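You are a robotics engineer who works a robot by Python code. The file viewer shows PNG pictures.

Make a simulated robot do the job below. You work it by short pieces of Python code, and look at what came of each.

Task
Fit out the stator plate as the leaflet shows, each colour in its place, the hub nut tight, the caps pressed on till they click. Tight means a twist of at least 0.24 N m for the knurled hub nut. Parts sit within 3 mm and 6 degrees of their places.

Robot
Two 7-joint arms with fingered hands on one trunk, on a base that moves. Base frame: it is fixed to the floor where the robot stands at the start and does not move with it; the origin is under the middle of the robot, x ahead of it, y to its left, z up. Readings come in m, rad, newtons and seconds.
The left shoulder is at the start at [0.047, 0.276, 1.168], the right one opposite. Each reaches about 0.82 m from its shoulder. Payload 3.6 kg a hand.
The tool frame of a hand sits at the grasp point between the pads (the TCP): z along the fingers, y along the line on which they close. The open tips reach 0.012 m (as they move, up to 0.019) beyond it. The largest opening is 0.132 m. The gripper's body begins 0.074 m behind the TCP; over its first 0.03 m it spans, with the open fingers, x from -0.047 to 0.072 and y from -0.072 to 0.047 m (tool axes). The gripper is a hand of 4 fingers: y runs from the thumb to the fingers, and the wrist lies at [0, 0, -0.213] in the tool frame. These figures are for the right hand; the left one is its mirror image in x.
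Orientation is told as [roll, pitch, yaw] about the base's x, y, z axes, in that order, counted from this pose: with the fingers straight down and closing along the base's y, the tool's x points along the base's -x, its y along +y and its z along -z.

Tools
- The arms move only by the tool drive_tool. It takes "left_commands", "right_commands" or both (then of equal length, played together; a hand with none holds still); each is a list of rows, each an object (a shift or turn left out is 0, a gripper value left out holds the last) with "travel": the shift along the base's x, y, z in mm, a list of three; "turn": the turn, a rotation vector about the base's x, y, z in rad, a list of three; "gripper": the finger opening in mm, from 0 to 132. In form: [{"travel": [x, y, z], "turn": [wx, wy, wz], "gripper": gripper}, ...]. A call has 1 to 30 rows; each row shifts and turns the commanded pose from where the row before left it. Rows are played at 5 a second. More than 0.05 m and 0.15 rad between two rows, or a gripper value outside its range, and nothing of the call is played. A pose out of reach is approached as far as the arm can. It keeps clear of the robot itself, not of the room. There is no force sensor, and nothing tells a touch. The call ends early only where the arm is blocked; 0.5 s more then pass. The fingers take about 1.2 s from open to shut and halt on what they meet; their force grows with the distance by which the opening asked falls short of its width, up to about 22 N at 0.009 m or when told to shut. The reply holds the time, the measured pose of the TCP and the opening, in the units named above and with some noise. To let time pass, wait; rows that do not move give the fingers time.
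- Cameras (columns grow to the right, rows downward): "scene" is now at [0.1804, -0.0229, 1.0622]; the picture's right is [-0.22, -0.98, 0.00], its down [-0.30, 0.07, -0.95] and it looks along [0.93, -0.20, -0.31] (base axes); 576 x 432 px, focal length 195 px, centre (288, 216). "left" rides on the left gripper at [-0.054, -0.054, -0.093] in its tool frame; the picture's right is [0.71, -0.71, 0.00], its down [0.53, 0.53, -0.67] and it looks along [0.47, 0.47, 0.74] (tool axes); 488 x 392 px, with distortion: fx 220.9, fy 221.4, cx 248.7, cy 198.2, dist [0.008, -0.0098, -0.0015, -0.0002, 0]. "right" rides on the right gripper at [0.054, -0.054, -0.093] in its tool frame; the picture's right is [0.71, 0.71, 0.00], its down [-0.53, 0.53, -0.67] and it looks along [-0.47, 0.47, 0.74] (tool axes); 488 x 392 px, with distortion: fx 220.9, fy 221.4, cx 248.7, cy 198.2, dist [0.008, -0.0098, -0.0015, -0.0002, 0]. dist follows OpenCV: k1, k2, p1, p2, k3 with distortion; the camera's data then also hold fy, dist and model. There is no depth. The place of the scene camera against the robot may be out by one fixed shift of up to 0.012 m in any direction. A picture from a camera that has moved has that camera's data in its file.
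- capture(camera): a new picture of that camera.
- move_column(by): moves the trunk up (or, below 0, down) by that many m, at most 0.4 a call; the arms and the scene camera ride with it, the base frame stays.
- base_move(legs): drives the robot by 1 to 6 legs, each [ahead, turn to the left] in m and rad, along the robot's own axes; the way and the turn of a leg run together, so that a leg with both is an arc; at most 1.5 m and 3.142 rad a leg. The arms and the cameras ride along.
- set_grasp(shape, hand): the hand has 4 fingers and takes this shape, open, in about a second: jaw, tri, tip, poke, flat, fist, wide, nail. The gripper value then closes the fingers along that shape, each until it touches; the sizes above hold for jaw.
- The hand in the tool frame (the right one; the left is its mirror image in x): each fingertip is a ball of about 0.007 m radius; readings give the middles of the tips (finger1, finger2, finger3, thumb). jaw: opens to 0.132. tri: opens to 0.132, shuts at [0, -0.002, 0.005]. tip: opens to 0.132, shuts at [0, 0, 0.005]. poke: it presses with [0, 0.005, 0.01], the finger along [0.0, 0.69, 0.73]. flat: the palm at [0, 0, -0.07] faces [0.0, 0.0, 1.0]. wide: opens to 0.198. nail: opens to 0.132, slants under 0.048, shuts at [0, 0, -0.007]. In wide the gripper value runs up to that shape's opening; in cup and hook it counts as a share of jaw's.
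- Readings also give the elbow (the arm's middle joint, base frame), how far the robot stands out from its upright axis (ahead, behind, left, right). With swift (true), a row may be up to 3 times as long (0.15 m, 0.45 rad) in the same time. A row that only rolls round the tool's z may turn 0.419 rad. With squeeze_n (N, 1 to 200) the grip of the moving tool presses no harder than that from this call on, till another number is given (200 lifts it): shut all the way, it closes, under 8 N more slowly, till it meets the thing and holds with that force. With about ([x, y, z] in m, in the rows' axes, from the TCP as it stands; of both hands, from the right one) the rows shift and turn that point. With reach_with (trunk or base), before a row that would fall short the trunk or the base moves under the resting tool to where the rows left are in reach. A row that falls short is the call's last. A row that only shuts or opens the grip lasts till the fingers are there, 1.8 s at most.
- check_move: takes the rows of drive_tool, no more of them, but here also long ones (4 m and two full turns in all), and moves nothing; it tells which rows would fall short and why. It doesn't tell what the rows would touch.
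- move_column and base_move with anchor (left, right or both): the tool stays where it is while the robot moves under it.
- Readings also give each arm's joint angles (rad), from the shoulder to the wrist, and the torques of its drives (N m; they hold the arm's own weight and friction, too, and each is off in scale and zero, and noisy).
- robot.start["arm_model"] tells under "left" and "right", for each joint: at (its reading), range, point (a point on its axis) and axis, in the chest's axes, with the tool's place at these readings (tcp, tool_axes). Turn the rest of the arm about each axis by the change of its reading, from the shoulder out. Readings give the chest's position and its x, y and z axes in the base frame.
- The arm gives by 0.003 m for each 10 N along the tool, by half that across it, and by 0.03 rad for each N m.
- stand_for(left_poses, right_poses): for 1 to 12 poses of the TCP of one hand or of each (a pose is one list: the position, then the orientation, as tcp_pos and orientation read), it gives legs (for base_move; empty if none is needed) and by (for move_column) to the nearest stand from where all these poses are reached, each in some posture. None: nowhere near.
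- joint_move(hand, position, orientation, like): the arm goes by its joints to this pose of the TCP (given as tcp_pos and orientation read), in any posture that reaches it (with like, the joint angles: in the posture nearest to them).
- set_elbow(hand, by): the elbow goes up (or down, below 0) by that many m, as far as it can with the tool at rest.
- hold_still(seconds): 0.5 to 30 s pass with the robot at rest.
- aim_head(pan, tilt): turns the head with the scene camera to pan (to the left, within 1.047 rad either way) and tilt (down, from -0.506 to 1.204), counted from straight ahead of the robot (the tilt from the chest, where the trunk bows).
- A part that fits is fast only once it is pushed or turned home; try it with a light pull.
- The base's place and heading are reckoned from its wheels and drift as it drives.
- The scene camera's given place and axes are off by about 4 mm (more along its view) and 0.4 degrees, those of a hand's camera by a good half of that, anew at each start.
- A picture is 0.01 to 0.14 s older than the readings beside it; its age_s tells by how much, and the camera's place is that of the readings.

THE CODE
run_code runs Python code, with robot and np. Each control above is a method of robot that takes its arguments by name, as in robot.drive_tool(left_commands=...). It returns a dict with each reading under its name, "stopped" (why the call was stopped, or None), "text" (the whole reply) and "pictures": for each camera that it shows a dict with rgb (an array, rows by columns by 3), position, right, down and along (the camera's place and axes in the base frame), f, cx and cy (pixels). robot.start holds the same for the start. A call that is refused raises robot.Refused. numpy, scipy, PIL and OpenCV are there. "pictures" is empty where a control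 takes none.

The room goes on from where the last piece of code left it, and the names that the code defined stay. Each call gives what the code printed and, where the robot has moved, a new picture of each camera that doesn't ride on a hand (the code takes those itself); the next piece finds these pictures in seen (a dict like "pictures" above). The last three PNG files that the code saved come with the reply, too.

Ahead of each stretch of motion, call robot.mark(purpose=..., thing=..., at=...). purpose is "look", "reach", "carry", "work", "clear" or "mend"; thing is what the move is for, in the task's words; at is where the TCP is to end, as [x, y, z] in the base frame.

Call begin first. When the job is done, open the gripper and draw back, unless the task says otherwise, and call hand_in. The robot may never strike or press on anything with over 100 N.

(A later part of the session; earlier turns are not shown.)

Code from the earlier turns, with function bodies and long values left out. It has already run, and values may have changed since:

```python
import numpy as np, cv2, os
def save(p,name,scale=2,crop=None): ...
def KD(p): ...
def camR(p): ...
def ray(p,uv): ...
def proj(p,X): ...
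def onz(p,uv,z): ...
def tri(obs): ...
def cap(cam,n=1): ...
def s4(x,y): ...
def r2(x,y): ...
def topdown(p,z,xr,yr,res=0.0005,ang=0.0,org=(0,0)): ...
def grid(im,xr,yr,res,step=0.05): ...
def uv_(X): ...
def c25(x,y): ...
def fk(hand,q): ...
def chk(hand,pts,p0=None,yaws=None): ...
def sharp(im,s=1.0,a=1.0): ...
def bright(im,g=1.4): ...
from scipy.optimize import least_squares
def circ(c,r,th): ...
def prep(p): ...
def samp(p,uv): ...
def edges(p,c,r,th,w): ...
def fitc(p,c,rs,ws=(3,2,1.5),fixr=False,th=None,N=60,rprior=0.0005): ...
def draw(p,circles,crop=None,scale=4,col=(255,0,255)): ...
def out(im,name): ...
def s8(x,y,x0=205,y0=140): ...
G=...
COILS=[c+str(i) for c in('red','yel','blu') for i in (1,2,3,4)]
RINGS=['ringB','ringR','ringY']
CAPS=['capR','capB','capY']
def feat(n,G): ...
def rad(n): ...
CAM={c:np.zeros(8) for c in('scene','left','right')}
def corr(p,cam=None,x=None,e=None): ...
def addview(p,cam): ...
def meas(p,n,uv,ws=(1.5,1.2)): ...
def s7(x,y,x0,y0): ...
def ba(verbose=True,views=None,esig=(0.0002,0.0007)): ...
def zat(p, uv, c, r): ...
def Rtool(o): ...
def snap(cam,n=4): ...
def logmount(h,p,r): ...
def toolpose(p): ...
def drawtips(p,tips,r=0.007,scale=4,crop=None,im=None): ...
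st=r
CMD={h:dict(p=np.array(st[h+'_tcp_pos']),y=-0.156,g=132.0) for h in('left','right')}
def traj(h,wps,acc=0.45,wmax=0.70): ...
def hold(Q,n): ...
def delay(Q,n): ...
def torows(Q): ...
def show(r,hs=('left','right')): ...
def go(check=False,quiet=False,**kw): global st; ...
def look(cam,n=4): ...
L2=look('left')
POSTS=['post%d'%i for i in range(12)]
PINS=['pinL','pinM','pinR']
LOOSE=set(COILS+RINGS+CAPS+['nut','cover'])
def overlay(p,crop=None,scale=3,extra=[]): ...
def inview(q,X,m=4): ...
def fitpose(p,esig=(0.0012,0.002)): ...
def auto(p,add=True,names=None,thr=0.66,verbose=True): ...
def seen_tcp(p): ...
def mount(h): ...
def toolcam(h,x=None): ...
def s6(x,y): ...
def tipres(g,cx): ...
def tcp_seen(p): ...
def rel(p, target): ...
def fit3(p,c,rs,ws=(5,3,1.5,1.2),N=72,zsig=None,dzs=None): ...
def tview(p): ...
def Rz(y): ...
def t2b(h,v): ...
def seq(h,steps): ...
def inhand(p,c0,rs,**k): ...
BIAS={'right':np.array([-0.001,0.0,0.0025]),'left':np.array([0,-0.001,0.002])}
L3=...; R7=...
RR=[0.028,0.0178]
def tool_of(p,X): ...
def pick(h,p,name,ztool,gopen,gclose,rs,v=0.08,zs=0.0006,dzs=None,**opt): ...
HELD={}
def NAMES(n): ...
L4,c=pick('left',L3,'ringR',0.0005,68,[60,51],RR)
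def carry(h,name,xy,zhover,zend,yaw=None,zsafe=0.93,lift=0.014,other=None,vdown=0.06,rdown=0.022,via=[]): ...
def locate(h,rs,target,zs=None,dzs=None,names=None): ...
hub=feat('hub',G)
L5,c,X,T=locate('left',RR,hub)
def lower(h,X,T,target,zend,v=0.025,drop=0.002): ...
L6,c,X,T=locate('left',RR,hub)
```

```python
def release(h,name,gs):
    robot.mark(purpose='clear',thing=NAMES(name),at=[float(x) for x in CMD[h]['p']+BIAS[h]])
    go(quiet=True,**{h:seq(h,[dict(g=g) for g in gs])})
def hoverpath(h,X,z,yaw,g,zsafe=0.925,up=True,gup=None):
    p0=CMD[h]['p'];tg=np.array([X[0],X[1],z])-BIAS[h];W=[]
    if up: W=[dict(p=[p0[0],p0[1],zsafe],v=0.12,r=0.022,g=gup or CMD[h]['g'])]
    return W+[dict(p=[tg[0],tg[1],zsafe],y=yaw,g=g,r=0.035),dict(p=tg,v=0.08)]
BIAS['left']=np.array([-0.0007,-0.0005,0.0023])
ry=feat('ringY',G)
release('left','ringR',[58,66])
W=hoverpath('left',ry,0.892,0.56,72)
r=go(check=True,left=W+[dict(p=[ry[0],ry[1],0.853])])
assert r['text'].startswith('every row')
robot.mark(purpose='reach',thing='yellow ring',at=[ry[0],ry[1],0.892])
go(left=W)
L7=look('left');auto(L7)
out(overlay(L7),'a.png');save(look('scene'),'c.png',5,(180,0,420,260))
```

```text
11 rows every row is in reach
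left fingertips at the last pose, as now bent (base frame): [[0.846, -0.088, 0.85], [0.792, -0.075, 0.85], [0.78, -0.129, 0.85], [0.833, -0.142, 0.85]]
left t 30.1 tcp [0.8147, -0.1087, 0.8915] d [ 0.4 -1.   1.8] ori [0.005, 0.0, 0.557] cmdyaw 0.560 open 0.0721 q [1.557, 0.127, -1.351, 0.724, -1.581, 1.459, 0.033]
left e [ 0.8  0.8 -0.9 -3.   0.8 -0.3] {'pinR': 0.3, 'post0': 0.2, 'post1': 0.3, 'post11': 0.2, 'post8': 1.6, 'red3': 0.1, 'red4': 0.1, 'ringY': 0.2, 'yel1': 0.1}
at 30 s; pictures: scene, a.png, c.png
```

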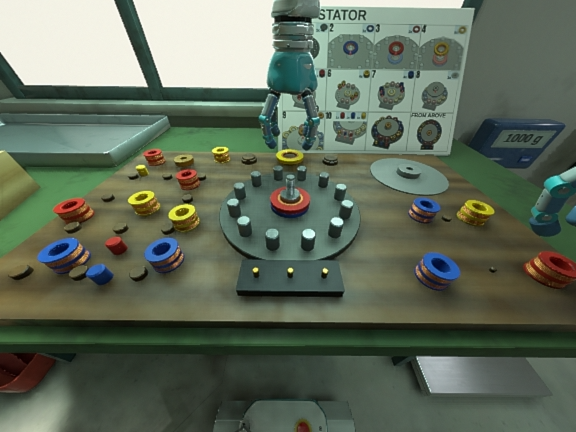

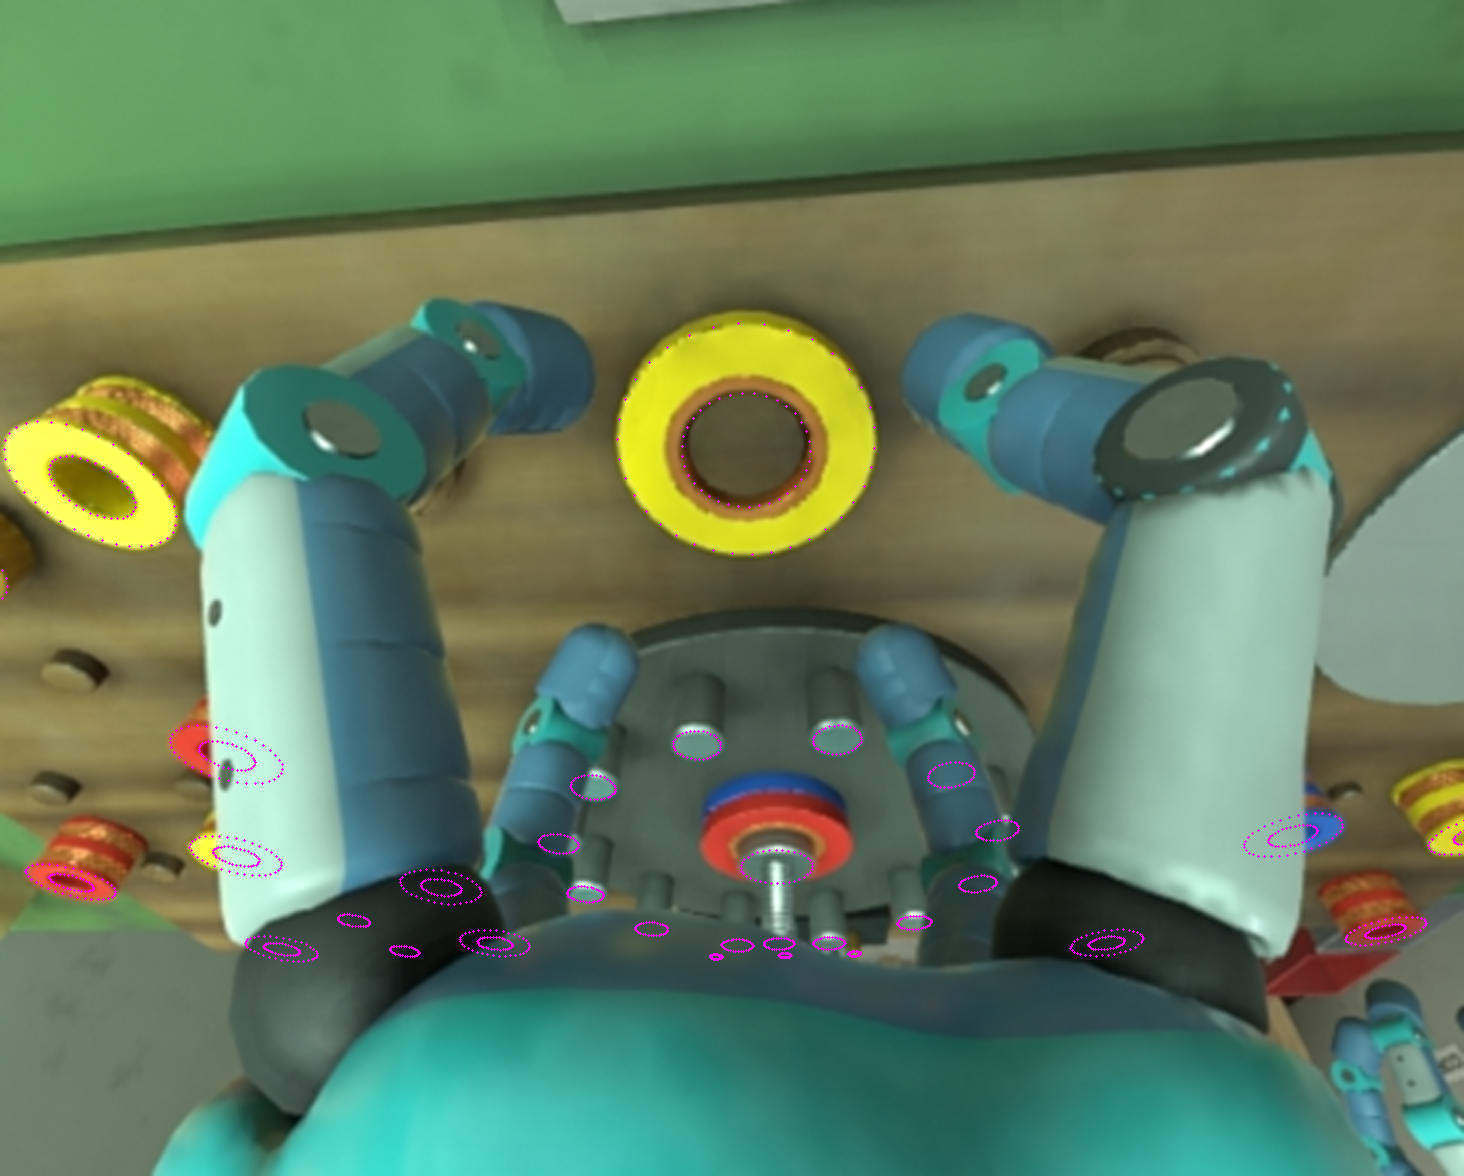

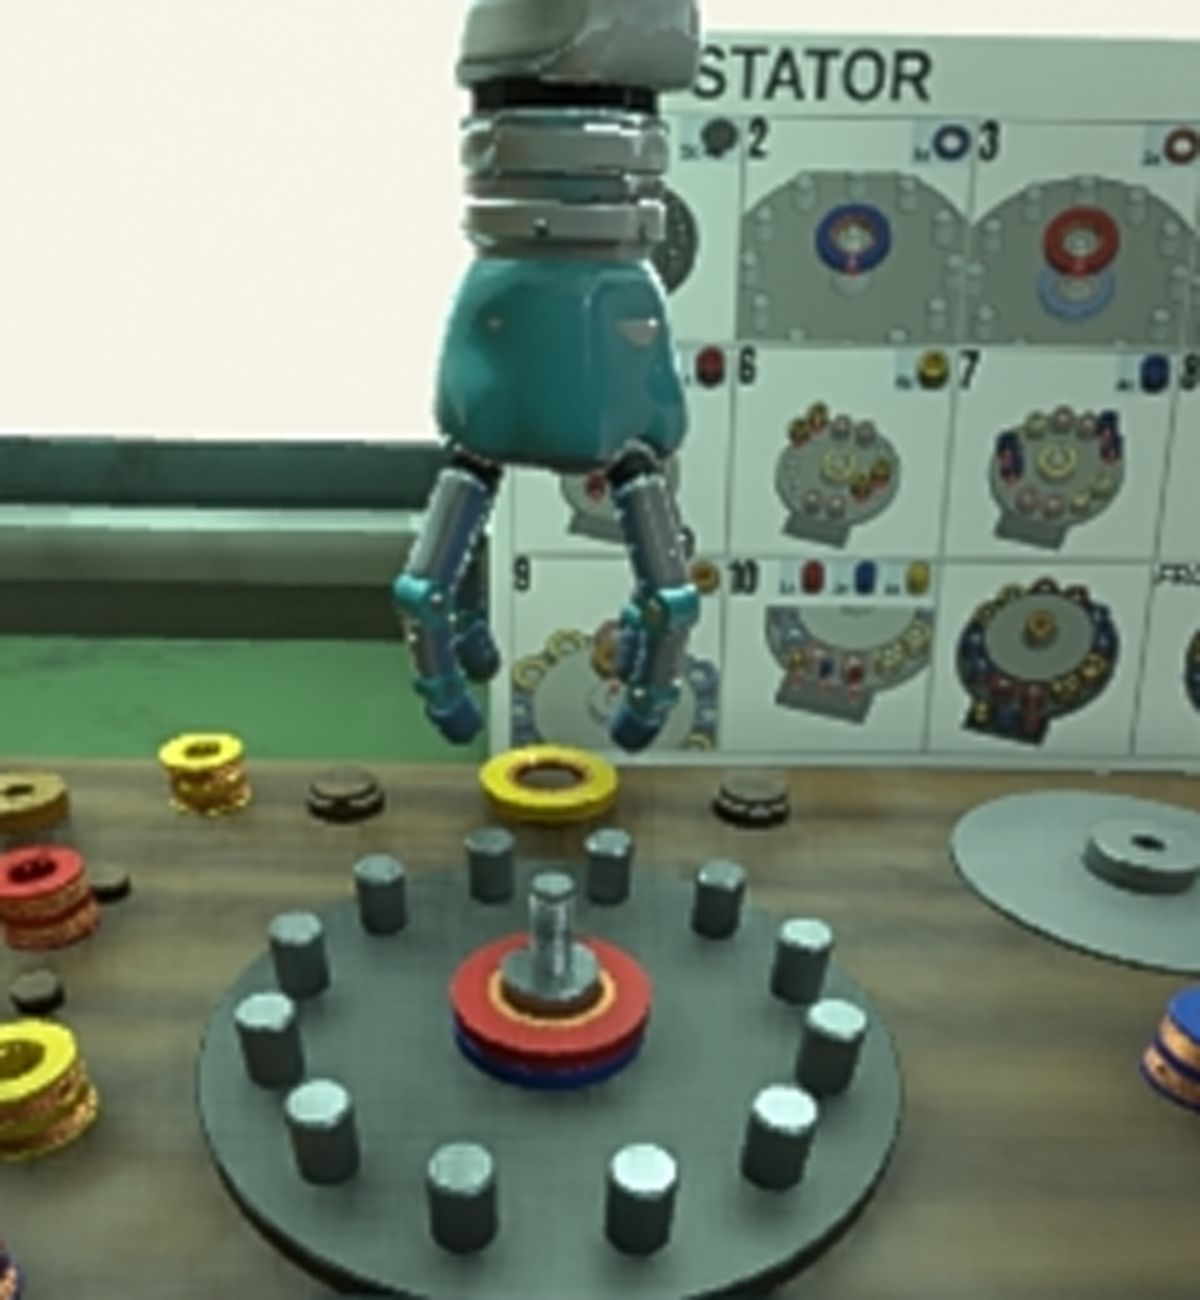

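```python
L8,c=pick('left',L7,'ringY',0.0018,68,[60,51],RR)
assert 0.050<st['left_opening']<0.058 and np.linalg.norm(c[:2])<0.003
carry('left','ringY',hub,0.883,0.871)
L9,c,X,T=locate('left',RR,hub)
out(overlay(L9,extra=[(X,0.028,(255,255,0)),(X,0.0146,(255,255,0))]),'a.png')
```

```text
ringY model [-0.0447  0.3961 35.4594] fit [-0.0093  0.3882 35.3605] score 0.83
left t 32.4 tcp [0.8129, -0.1077, 0.8567] d [-1.1 -0.4  0.6] ori [0.005, -0.001, 0.557] cmdyaw 0.560 open 0.0546 q [1.508, 0.093, -1.375, 0.681, -1.602, 1.407, 0.014]
in hand [-0.585  -1.3604  1.0615] score 0.73 [[-0.0325, -0.0001, 0.0031], [0.0001, 0.0306, 0.0034], [0.0324, -0.0004, 0.0043], [0.0007, -0.0325, 0.0034]]
left t 35.0 tcp [0.6532, -0.0815, 0.8824] d [-1.8  0.3  1.7] ori [0.005, -0.001, 0.557] cmdyaw 0.560 open 0.0546 q [1.482, 0.382, -1.393, 1.66, -1.67, 1.45, 0.709]
left e [ 1.3 -1.1  0.3  0.1  1.2 -0.3] {'capB': 0.4, 'capR': 1.3, 'pinM': 0.3, 'pinR': 0.2, 'post1': 0.1, 'post10': 0.2, 'post4': 0.8, 'post5': 0.2, 'post6': 0.3, 'post7': 0.0, 'post9': 0.2, 'stud': 0.3}
in hand [-0.66 -1.46  1.33] was [-0.59 -1.36  1.06] score 0.72 | part top [ 0.6554 -0.0825  0.8804] err mm [-0.16  0.6 ] tcp [ 0.6541 -0.0816  0.8818] bias [-1.   0.2  1.1]
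at 35 s; pictures: scene, a.png
```

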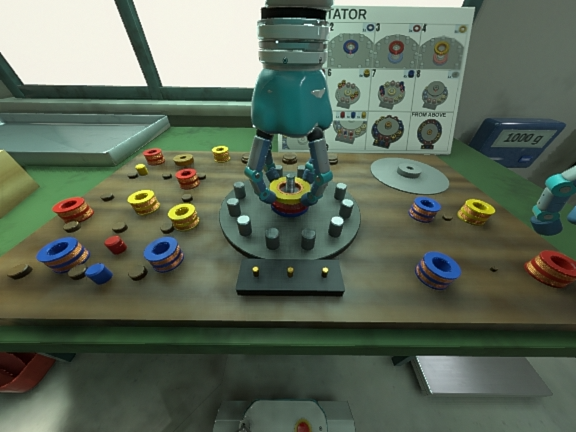

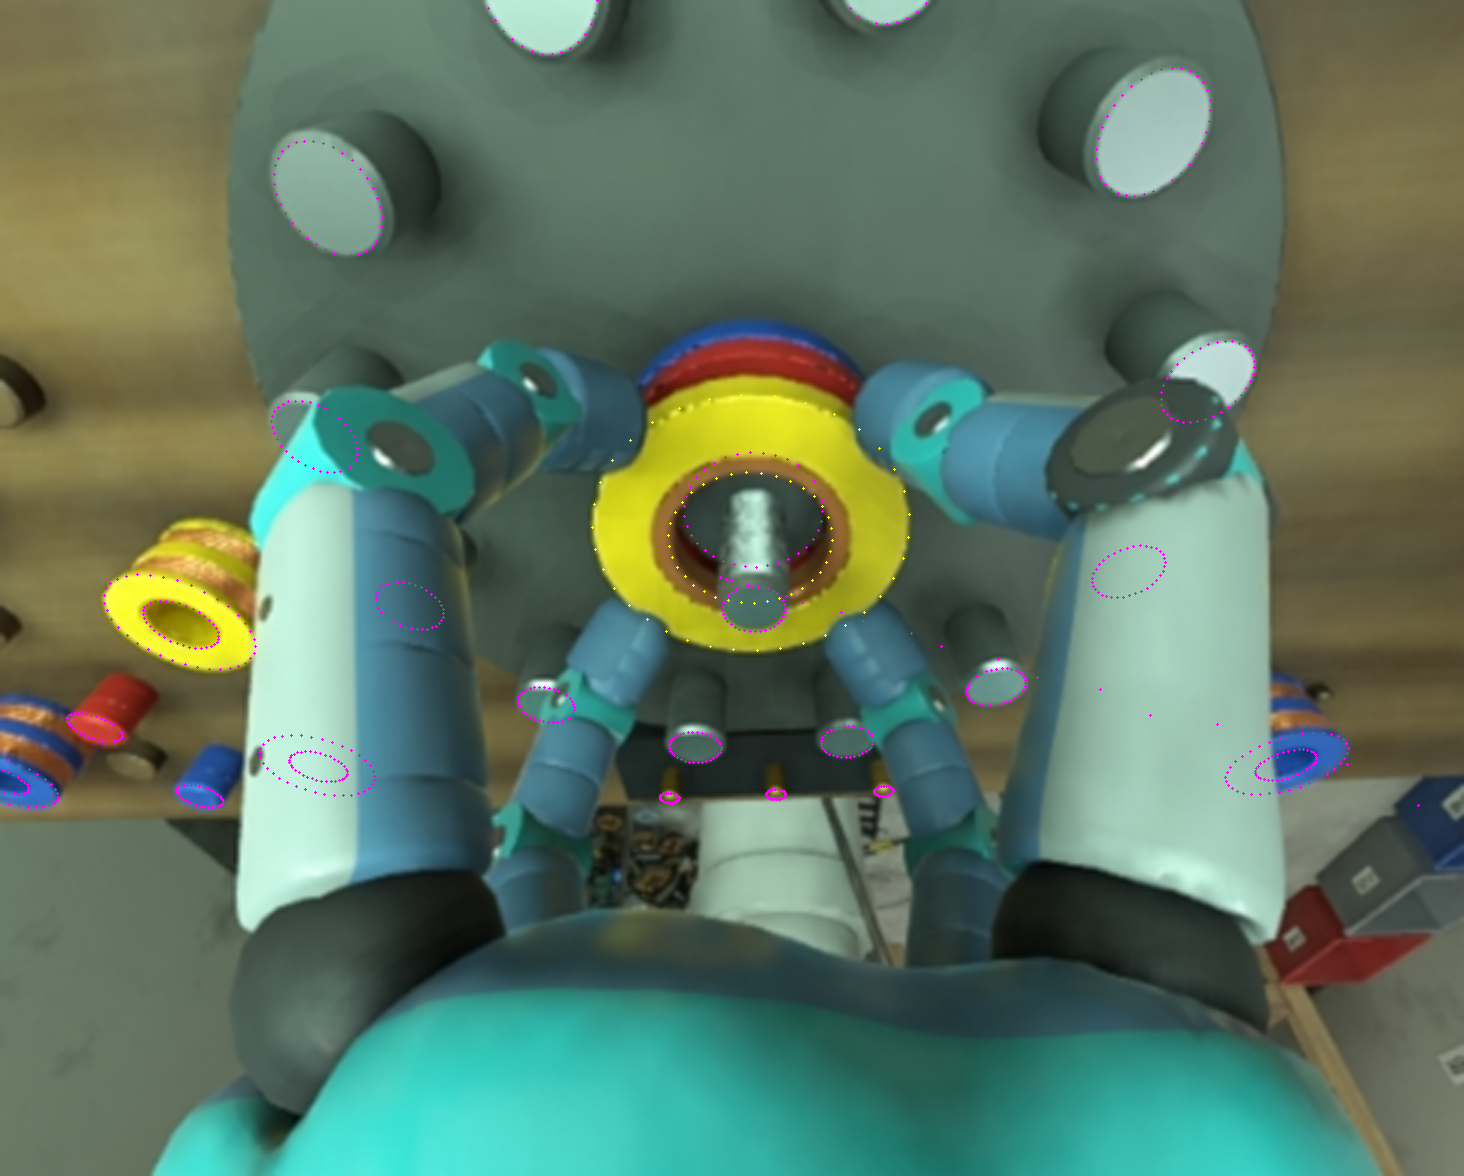

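```python
HELD['left']=c
lower('left',X,T,hub+[0.0004,0,0],0.8715,drop=0.001)
L10,c,X,T=locate('left',RR,hub)
out(overlay(L10,(130,90,370,280),5,extra=[(X,0.028,(255,255,0)),(X,0.0146,(255,255,0))]),'a.png')
PLACED={}
def obstacles(skip=()):
    O=[]
    for n in LOOSE:
        if n in skip: continue
        X=feat(n,G);O.append((n,X[0],X[1],{'cover':0.019}.get(n,rad(n)[0]+(0.0006 if n in CAPS else 0)),X[2]))
        if n=='cover': O.append(('coverdisc',X[0],X[1],0.068,0.843))
    for n in POSTS:
        if n in skip: continue
        X=feat(n,G);O.append((n,X[0],X[1],0.0165 if n in PLACED else 0.0075,0.871 if n in PLACED else X[2]))
    O+=[('rings',G['px'],G['py'],0.0285,0.871),('stud',G['px'],G['py'],0.006,0.898),('plate',G['px'],G['py'],0.1,0.849)]
    for n in PINS:
        if n not in skip: X=feat(n,G);O.append((n,X[0],X[1],0.0078 if n in PLACED else 0.003,0.868 if n in PLACED else X[2]))
    return O
def clearance(tcp,yaw,g,skip=()):
    rho=g/2000+0.007;al=np.radians(np.interp(g,[14,32,53,84],[54,46,38,25]));s=np.linspace(0,0.036,13);rr=0.0075+0.0015*np.minimum(s/0.01,1)
    best=(1,None)
    for k in range(4):
        a=yaw+k*np.pi/2;R_=rho+s*np.sin(al);P=np.c_[tcp[0]+R_*np.cos(a),tcp[1]+R_*np.sin(a),tcp[2]-0.005+s*np.cos(al)]
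        for n,x,y,r,z in obstacles(skip):
            dr=np.hypot(P[:,0]-x,P[:,1]-y)-r;dz=P[:,2]-z
            d=np.where((dr<0)&(dz<0),np.maximum(dr,dz),np.hypot(np.maximum(dr,0),np.maximum(dz,0)))-rr
            if d.min()<best[0]: best=(d.min(),n)
    return best
for n in COILS+CAPS+['nut']:
    X=feat(n,G);g=46 if n in COILS else 28 if n in CAPS else 48
    print(n,np.round(X,3),[(int(np.degrees(y)),round(float(clearance(X+[0,0,0.001],y,g,[n])[0])*1000)) for y in np.radians(np.arange(0,90,10))])
```

```text
left t 36.1 tcp [0.6553, -0.0831, 0.8741] d [-0.3 -0.7  3.7] ori [0.003, -0.001, 0.557] cmdyaw 0.560 open 0.0546 q [1.47, 0.374, -1.405, 1.646, -1.686, 1.438, 0.705]
left e [-0.  -1.  -1.3 -1.3  0.7 -1.9] {'capR': 1.0, 'hub': 0.2, 'pinL': 0.2, 'pinM': 0.1, 'pinR': 0.2, 'post1': 0.2, 'post10': 0.1, 'post5': 0.2, 'post6': 0.2, 'post7': 0.1, 'stud': 0.2}
in hand [-0.52 -1.35  1.13] was [-0.66 -1.46  1.33] score 0.63 | part top [ 0.6558 -0.0837  0.8715] err mm [ 0.25 -0.57] tcp [ 0.6547 -0.0828  0.8726] bias [-0.9 -0.4  2.2]
red1 [0.845 0.163 0.862] [(0, 2), (10, 5), (20, 10), (29, 15), (40, 14), (50, 9), (59, 6), (70, 3), (80, 2)]
red2 [0.748 0.077 0.862] [(0, 27), (10, 25), (20, 22), (29, 16), (40, 13), (50, 11), (59, 12), (70, 15), (80, 20)]
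red3 [0.683 0.212 0.862] [(0, 20), (10, 20), (20, 22), (29, 22), (40, 24), (50, 29), (59, 33), (70, 27), (80, 22)]
red4 [ 0.508 -0.341  0.862] [(0, 24), (10, 25), (20, 29), (29, 34), (40, 41), (50, 43), (59, 36), (70, 30), (80, 26)]
yel1 [0.841 0.031 0.862] [(0, 14), (10, 13), (20, 15), (29, 18), (40, 22), (50, 28), (59, 25), (70, 20), (80, 16)]
yel2 [0.689 0.124 0.862] [(0, 20), (10, 20), (20, 22), (29, 16), (40, 13), (50, 11), (59, 12), (70, 14), (80, 18)]
yel3 [0.647 0.06  0.862] [(0, 0), (10, 3), (20, 7), (29, 11), (40, 14), (50, 11), (59, 6), (70, 2), (80, 0)]
yel4 [ 0.602 -0.338  0.862] [(0, 9), (10, 13), (20, 19), (29, 25), (40, 22), (50, 15), (59, 11), (70, 8), (80, 7)]
blu1 [0.602 0.173 0.862] [(0, 1), (10, -1), (20, 0), (29, 2), (40, 7), (50, 6), (59, 5), (70, 7), (80, 5)]
blu2 [0.587 0.067 0.862] [(0, 0), (10, 3), (20, 7), (29, 13), (40, 18), (50, 11), (59, 6), (70, 2), (80, 0)]
blu3 [ 0.525 -0.216  0.862] [(0, 46), (10, 49), (20, 45), (29, 41), (40, 40), (50, 36), (59, 35), (70, 36), (80, 40)]
blu4 [ 0.617 -0.27   0.862] [(0, 9), (10, 13), (20, 19), (29, 25), (40, 22), (50, 15), (59, 11), (70, 8), (80, 7)]
capR [0.612 0.129 0.856] [(0, -9), (10, -9), (20, -9), (29, -8), (40, -3), (50, 3), (59, 4), (70, 1), (80, -5)]
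capB [0.573 0.126 0.856] [(0, -4), (10, -4), (20, -2), (29, 3), (40, -1), (50, -4), (59, -4), (70, -3), (80, -3)]
capY [0.797 0.169 0.856] [(0, -7), (10, -5), (20, 0), (29, 6), (40, 8), (50, 3), (59, -3), (70, -6), (80, -8)]
nut [0.831 0.104 0.853] [(0, -4), (10, 2), (20, 5), (29, 11), (40, 11), (50, 4), (59, -3), (70, -6), (80, -7)]
at 36 s; pictures: scene, a.png
```

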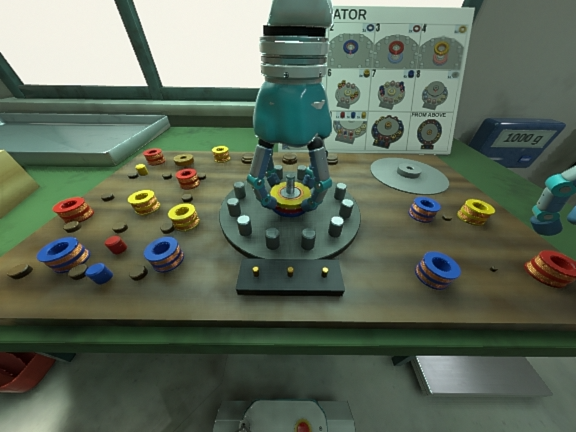

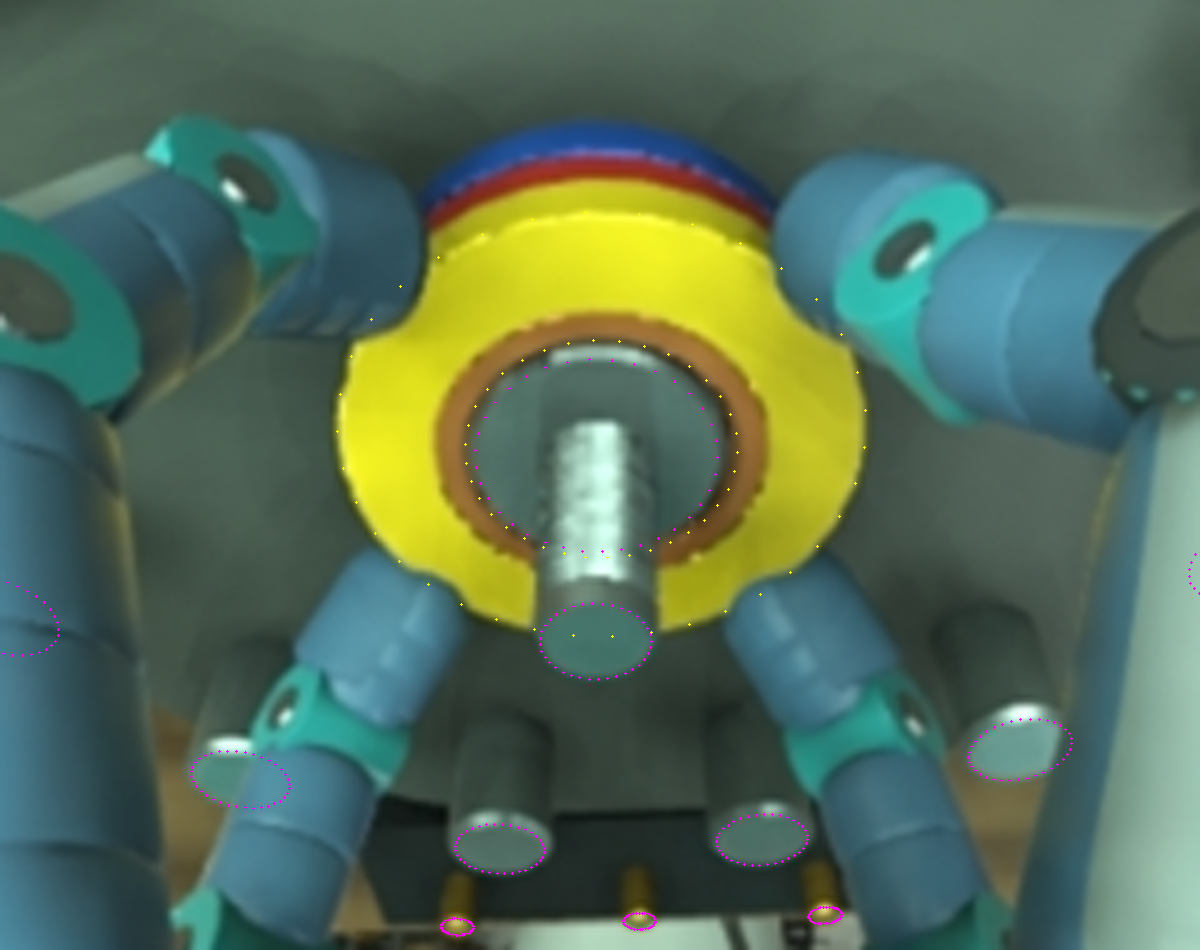

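```python
CR=[0.016,0.0082]
release('left','ringY',[58,66])
ba(esig=(0.001,0.0015),verbose=False);print({k:np.round(v*1000,1) for k,v in CAM.items()},{k:round(G[k],4) for k in('px','py','pR','pa','zpost','zcoil','zhub','zstud')})
R8=look('right');auto(R8)
WL=hoverpath('left',feat('red2',G),0.897,0.365,50)
R9,c=pick('right',R8,'red4',0.0018,44,[36,27],CR,left=WL)
out(draw(tview(R9),[(c,0.016),(c+[0,0,0.022],0.016,(255,255,0)),(c,0.0082)],(160,110,330,250),7),'c.png')
```

```text
{'scene': array([   0.3,   -1.1,   -5. ,   -4.5,    5.9,  -10.8, -356.2, -326.4]), 'left': array([  -0.1,    0.8,    1.6,   -4. ,   -0.9,   -1. , -490.8, -419.6]), 'right': array([   2.6,    0.2,   -2.7,   -1.4,   -0.6,    4.2, -268.7,  -94.1])} {'px': 0.6554, 'py': -0.083, 'pR': 0.078, 'pa': -0.1586, 'zpost': 0.8713, 'zcoil': 0.862, 'zhub': 0.8722, 'zstud': 0.8983}
right e [ 0.1 -0.3  0.1  0.2  2.1 -0.7] {'blu3': 0.3, 'pinR': 0.2, 'post10': 0.2, 'post9': 1.5, 'red4': 0.1}
red4 model [-1.4004 -0.3646 37.7985] fit [-1.453  -0.4191 37.9467] score 0.67
left t 39.7 tcp [0.7466, 0.0797, 0.896] d [-1.7  1.8  1.3] ori [-0.004, 0.003, 0.366] cmdyaw 0.365 open 0.0492 q [1.374, 0.853, -1.332, 1.768, -1.623, 1.44, 0.14]
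right t 39.7 tcp [0.5083, -0.3429, 0.8637] d [-1.9 -2.5  2.4] ori [0.001, 0.007, 0.879] cmdyaw 0.888 open 0.0309 q [1.119, 1.363, -1.382, 2.468, 1.304, -1.312, -1.23]
in hand [-1.0022  0.9242  1.0883] score 0.53 [[0.0187, 0.0002, 0.0037], [-0.0002, 0.0218, 0.0033], [-0.021, 0.0001, 0.0038], [0.0001, -0.0191, 0.0044]]
at 40 s; pictures: scene, c.png
```

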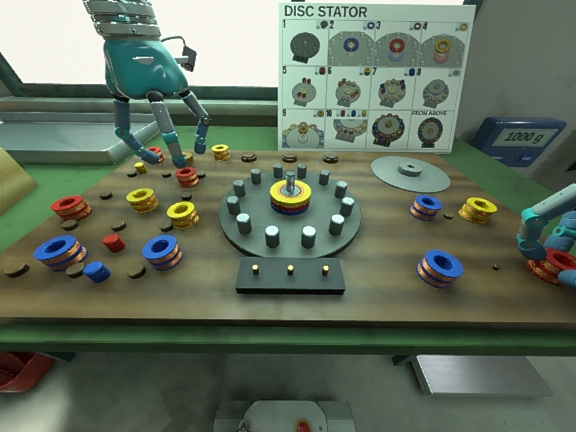

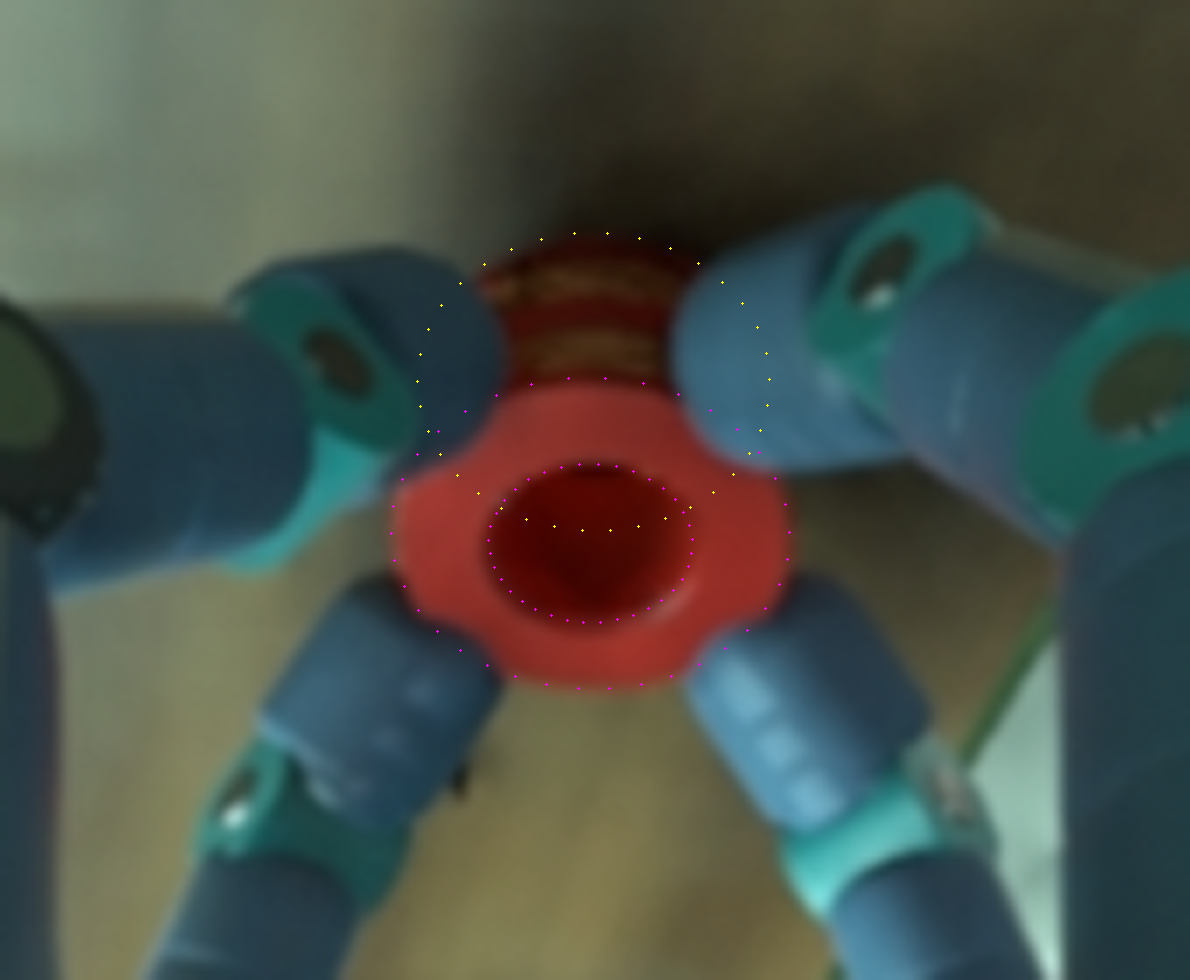

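```python
def handspheres(h,T,Rt,g,own=False):
    rho=g/2000+0.007;al=np.radians(np.interp(g,[14,32,53,84],[54,46,38,25]));C=[];Rr=[]
    for a in np.arange(4)*np.pi/2:
        u=np.array([np.cos(a),np.sin(a),0]);b=u*rho+[0,0,0.005];kn=u*(rho+0.044*np.sin(al))+[0,0,0.005-0.044*np.cos(al)];ba_=u*0.034+[0,0,-0.075]
        for t in np.linspace(0,1,12): C.append(b+(kn-b)*t);Rr.append(0.0088+0.0017*t)
        for t in np.linspace(0,1,10): C.append(kn+(ba_-kn)*t);Rr.append(0.0105)
    if not own:
        for z in np.linspace(-0.11,-0.22,6): C.append([0,0,z]);Rr.append(0.05)
        s=1 if h=='right' else -1;C.append([0.063*s,-0.063,-0.108]);Rr.append(0.03)
    return T+np.array(C,float)@Rt.T,np.array(Rr)
def setocc(p):
    Cs=[];Rs=[]
    for h in('left','right'):
        g=p['st'][h+'_opening']*1000
        if h==p['cam']: continue
        C,R_=handspheres(h,p['cmd'][h]['p']+BIAS[h],Rz(p['cmd'][h]['y']),g);Cs.append((C-p['position'])@camR(p));Rs.append(R_)
    if p['cam']!='scene':
        h=p['cam'];tc=toolcam(h);C,R_=handspheres(h,np.zeros(3),np.eye(3),p['st'][h+'_opening']*1000,own=True);Cs.append((C-tc['position'])@camR(tc));Rs.append(R_)
    else:
        q=corr(p);Cs=[(C@camR(p).T+p['position']-q['position'])@camR(q) for C in Cs]
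    p['occ']=(np.vstack(Cs),np.concatenate(Rs))
def occluded(p,X):
    if 'occ' not in p: return np.zeros(len(X),bool)
    C,R_=p['occ'];Y=(X-p['position'])@camR(p);L=np.linalg.norm(Y,axis=1);D=Y/L[:,None]
    t=np.clip(D@C.T,0,L[:,None]);d2=(C**2).sum(1)[None]-2*t*(D@C.T)+t*t
    o=(d2<R_[None]**2).any(1)
    if p['cam']!='scene': o|=proj(p,X)[:,1]>(296 if p['cam']=='right' else 304)
    return o
if 'edges0' not in globals(): edges0=edges
def edges(p,c,r,th,w):
    e,n,g,ok=edges0(p,c,r,th,w);return e,n,g,ok&~occluded(p,circ(c,r,th))
def look(cam,n=4):
    p=cap(cam,n);p['cam']=cam;p['st']={k:v for k,v in st.items() if k!='pictures'};p['cmd']={h:dict(CMD[h]) for h in CMD};setocc(p);prep(p);p['e']=np.zeros(6)
    return p
def tview(p):
    q=toolcam(p['cam']);prep(p);q['rgb']=p['rgb'];q['_f']=p['_f']
    if 'occ' in p: q['occ']=p['occ']
    return q
def fitm(qs,c,cir,ws=(2.5,1.5,1.2),N=90,prior=None,wts=None):
    # cir: list of (radius, dz, 'all'|'near'); qs: corrected views
    c=np.array(c,float);th0=np.linspace(0,2*np.pi,N,endpoint=False);wts=wts or [1]*len(qs)
    for w in ws:
        E=[]
        for q,wt in zip(qs,wts):
            az=np.arctan2(*(q['position']-c)[1::-1])
            for r,dz,m in cir:
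                th=th0 if m=='all' else th0[np.cos(th0-az)>0.35] if m=='near' else th0[np.cos(th0-az)<0.0]
                ww=w if q['cam']!='scene' else max(1.0,w*0.6)
                e,n,g,ok=edges(q,c+[0,0,dz],r,th,ww);E.append((q,r,dz,th[ok],e[ok],n[ok],np.minimum(1,g[ok]/25)*wt))
        E=[x for x in E if len(x[3])]
        def f(x):
            o=[((proj(q,circ(x+[0,0,dz],r,th))-e)*n).sum(1)*g for q,r,dz,th,e,n,g in E]
            if prior is not None: o.append((x-prior[0])/prior[1]*0.35)
            return np.concatenate(o)
        s=least_squares(f,c,loss='cauchy',f_scale=0.35 if w<2 else 0.8,x_scale=0.001);c=s.x
    info=[(q['cam'][0],round(r*1000,1),len(th),round(float(np.median(((proj(q,circ(c+[0,0,dz],r,th))-e)*n).sum(1))),2)) for q,r,dz,th,e,n,g in E]
    return c,info
# sizes of a free coil from the hover views
for p,n in((R8,'red4'),(L2,'yel1'),(L7,'yel1'),(R7,'blu3'),(L10,'yel3'),(L6,'yel3')):
    q=corr(p,e=p['e']);print(p['cam'],n,fitc(q,feat(n,G),[0.016,0.0082],ws=(1.5,1.2),rprior=0.003)[1:])
HELD['right']=np.array([-0.0005,0.0,0.0008])
P6=feat('post6',G);zp=G['zpost']
carry('right','red4',P6,zp+0.022+0.001+0.003,zp+0.003,zsafe=0.925,rdown=0.02)
R10=look('right');auto(R10);S10=look('scene',6);auto(S10,add=False)
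T,Rt=tcp_seen(R10);X0=T+Rt@HELD['right'];qs=[corr(R10,e=R10['e']),corr(S10,e=S10['e'])]
cir=[(0.016,0,'all'),(0.0083,0,'all')]
for u in(qs[:1],qs[1:],qs):
    X,info=fitm(u,X0,cir);print(X,(X-P6)*1000,Rt.T@(X-T)*1000,info)
ex=[(X,0.016,(255,255,0)),(X,0.0083,(255,255,0)),(X-[0,0,0.022],0.016,(0,255,255))]
out(overlay(R10,extra=ex),'a.png');out(overlay(S10,(240,140,400,300),7,extra=ex),'b.png')
```

```text
right red4 (array([0.0158, 0.0084]), np.float64(0.75))
left yel1 (array([0.0161, 0.0083]), np.float64(0.9333333333333333))
left yel1 (array([0.016 , 0.0081]), np.float64(0.6416666666666667))
right blu3 (array([0.0161, 0.0079]), np.float64(0.8))
left yel3 (array([0.016 , 0.0079]), np.float64(0.6083333333333333))
left yel3 (array([0.016 , 0.0079]), np.float64(0.5583333333333333))
right t 42.5 tcp [0.5761, -0.0908, 0.895] d [-2.4  0.6  0.2] ori [0.001, 0.0, 0.889] cmdyaw 0.888 open 0.0309 q [1.452, 0.471, -1.36, 2.014, 1.44, -1.508, -0.794]
right e [ 1.2  0.   0.3 -2.2  2.   1.2] {'blu2': 0.0, 'nut': 0.2, 'pinM': 0.1, 'post1': 0.0, 'post7': 0.1, 'post8': 0.2}
scene e [-0.  -0.1 -0.  -0.2  0.6  0.4] {'blu1': 0.1, 'blu2': 0.1, 'blu4': 0.2, 'capB': 0.2, 'capR': 0.9, 'pinL': 0.1, 'pinM': 0.1, 'pinR': 0.8, 'post2': 0.5, 'post3': 0.6, 'post4': 0.0, 'post8': 0.7, 'red2': 0.2, 'red3': 0.2, 'yel1': 0.1, 'yel2': 0.2, 'yel3': 0.1, 'yel4': 0.1}
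[ 0.5773 -0.0896  0.8953] [-0.54    1.399  24.0171] [-1.1721  0.652   1.0403] [('r', 16.0, 59, 0.04), ('r', 8.3, 89, -0.03)]
[ 0.5739 -0.0889  0.8986] [-3.8807  2.1127 27.3353] [ 0.3651  3.7006 -2.2799] [('s', 16.0, 44, 0.39), ('s', 8.3, 90, -0.21)]
[ 0.5773 -0.0899  0.8956] [-0.563   1.1125 24.3326] [-0.9357  0.49    0.7241] [('r', 16.0, 60, 0.11), ('r', 8.3, 89, 0.03), ('s', 16.0, 42, 0.1), ('s', 8.3, 90, -0.39)]
at 43 s; pictures: scene, a.png, b.png
```

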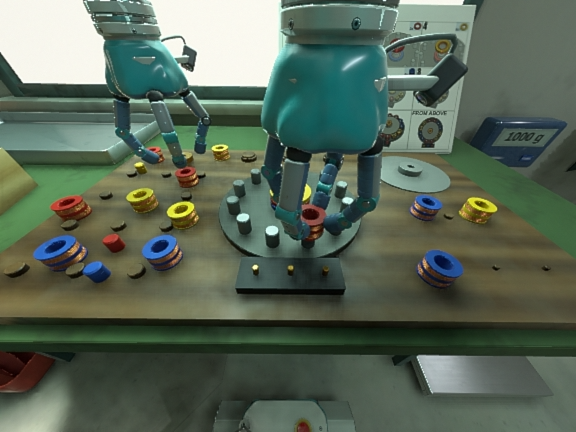

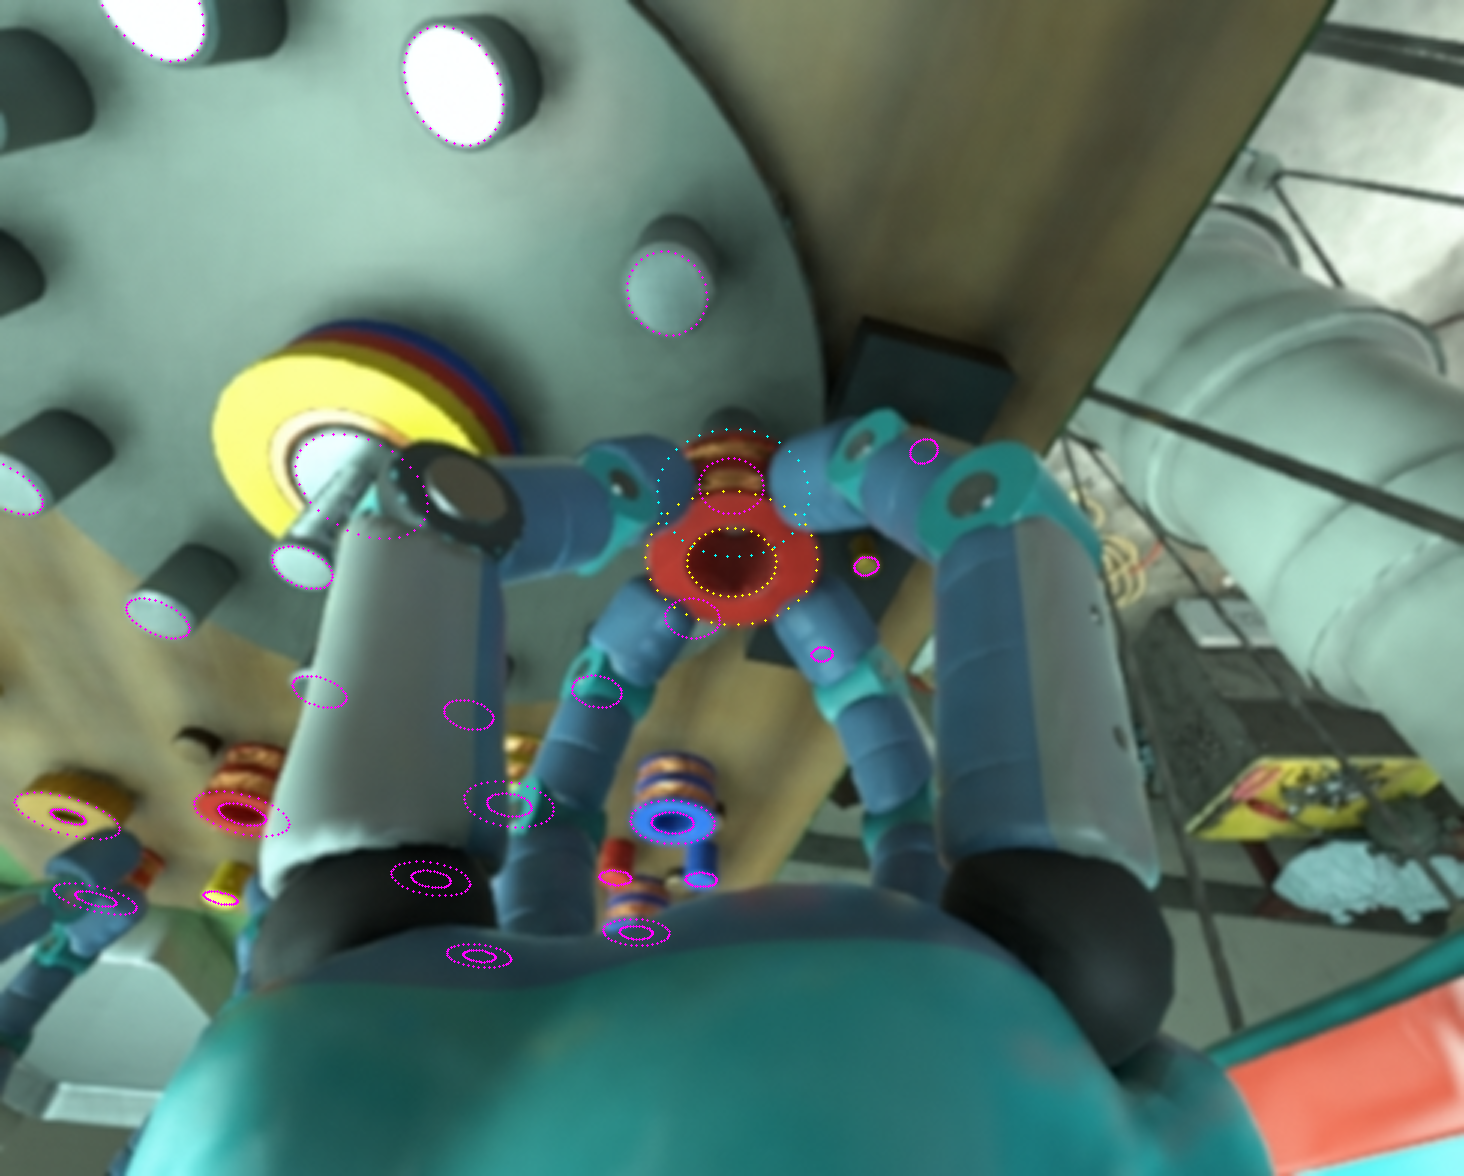

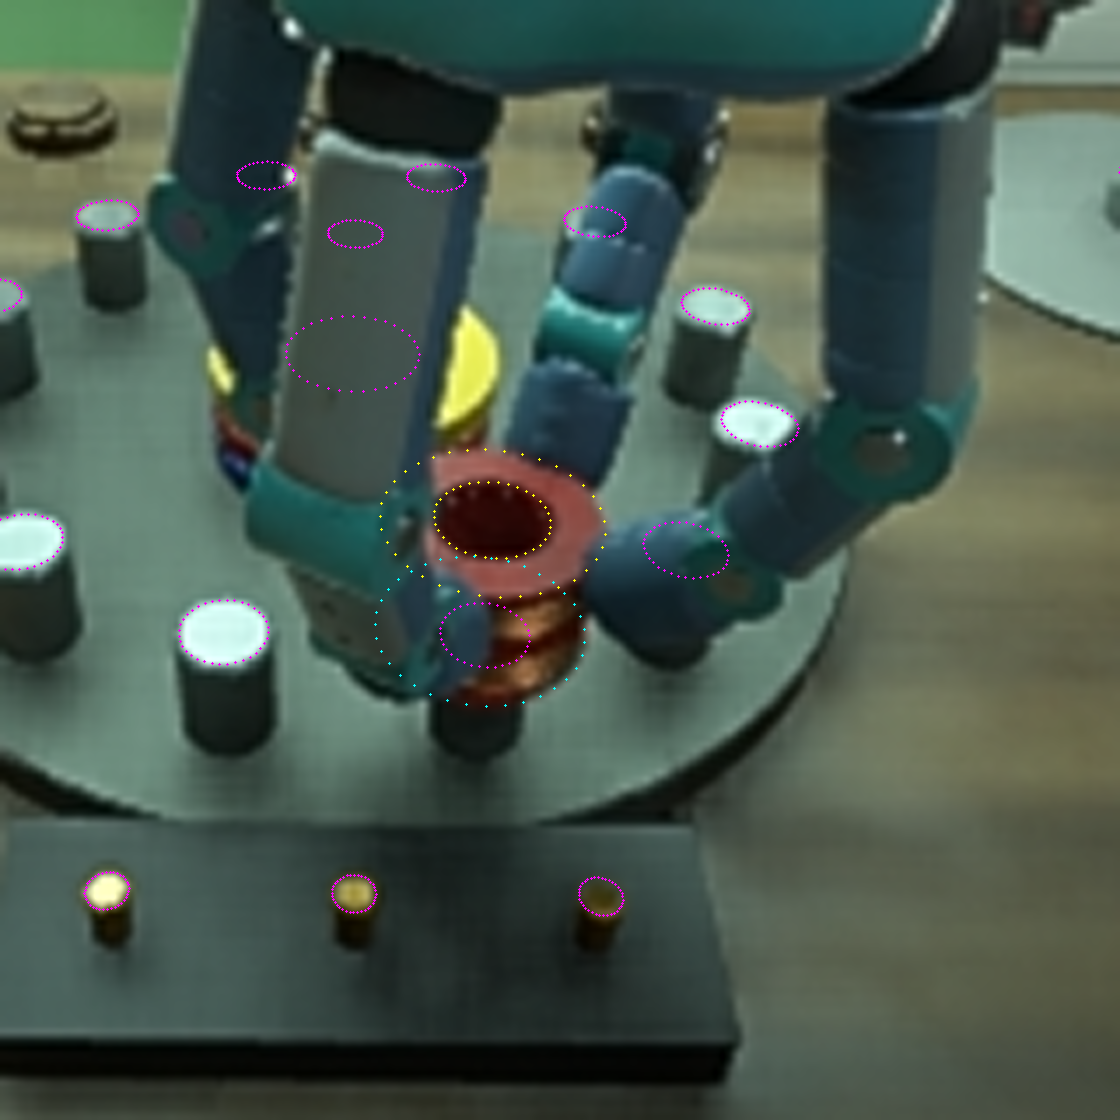

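```python
def stereo(h,target,cir=cir,add=True,sig=(0.0015,0.0015,0.0012)):
    p=look(h);auto(p,add=add,verbose=False);s=look('scene',5);auto(s,add=False,verbose=False)
    T,Rt=tcp_seen(p);X0=T+Rt@HELD[h];qs=[corr(p,e=p['e']),corr(s,e=s['e'])]
    X1,_=fitm(qs[:1],X0,cir,ws=(4,2.5,1.5,1.2),prior=(X0,np.array(sig)*2))
    X,info=fitm(qs,X1,cir,ws=(1.8,1.2),prior=(X0,np.array(sig)),wts=[1,0.8]);c=Rt.T@(X-T)
    q=qs[0];res=[np.linalg.norm(proj(q,feat(n,G))-p['obs'][n]) for n in p['obs']]
    print('feat',len(res),'med %.2f'%np.median(res),'e',np.round(p['e']*1000,1),'| err',np.round((X-target)*1000,2),'mono',np.round((X1-target)*1000,2),'| in hand',np.round(c*1000,2),'was',np.round(HELD[h]*1000,2),'bias',np.round((T-CMD[h]['p'])*1000,1),info)
    return p,s,c,X,T
def pics(p,s,X,ex=None,half=70):
    ex=ex or [(X,0.016,(255,255,0)),(X,0.0083,(255,255,0)),(X-[0,0,0.022],0.016,(0,255,255))]
    a=overlay(p,(64,0,434,300),3,extra=ex);u=proj(corr(s,e=s['e']),X).astype(int);x0=int(np.clip(u[0]-50,0,476));y0=int(np.clip(u[1]-75,0,282))
    b=overlay(s,(x0,y0,x0+100,y0+150),6,extra=ex);out(np.hstack([a,b]),'a.png')
HELD['right']=Rt.T@(X-T)
print([round(clearance(P6+[0,0,dz],0.888,38,['post6'])[0]*1000,1) for dz in (0.002,0.004,0.006,0.008)])
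lower('right',X,T,P6,T[2]-0.008,drop=0.0008)
R11,S11,c,X,T=stereo('right',P6);pics(R11,S11,X)
```

```text
[np.float64(4.5), np.float64(5.1), np.float64(5.9), np.float64(6.7)]
right t 43.4 tcp [0.5778, -0.0914, 0.8884] d [-1.3  1.1  1.6] ori [0.001, 0.0, 0.889] cmdyaw 0.888 open 0.0309 q [1.44, 0.471, -1.372, 2.011, 1.422, -1.499, -0.798]
feat 6 med 0.14 e [ 1.1  0.8  1.  -0.2  0.9  0.1] | err [ 0.02 -0.   17.16] mono [-0.02  0.28 16.77] | in hand [-1.03  0.48  0.74] was [-0.94  0.49  0.72] bias [-1.5  0.4  2.4] [('r', 16.0, 58, 0.19), ('r', 8.3, 90, 0.02), ('s', 16.0, 43, 0.08), ('s', 8.3, 78, -0.36)]
at 43 s; pictures: scene, a.png
```

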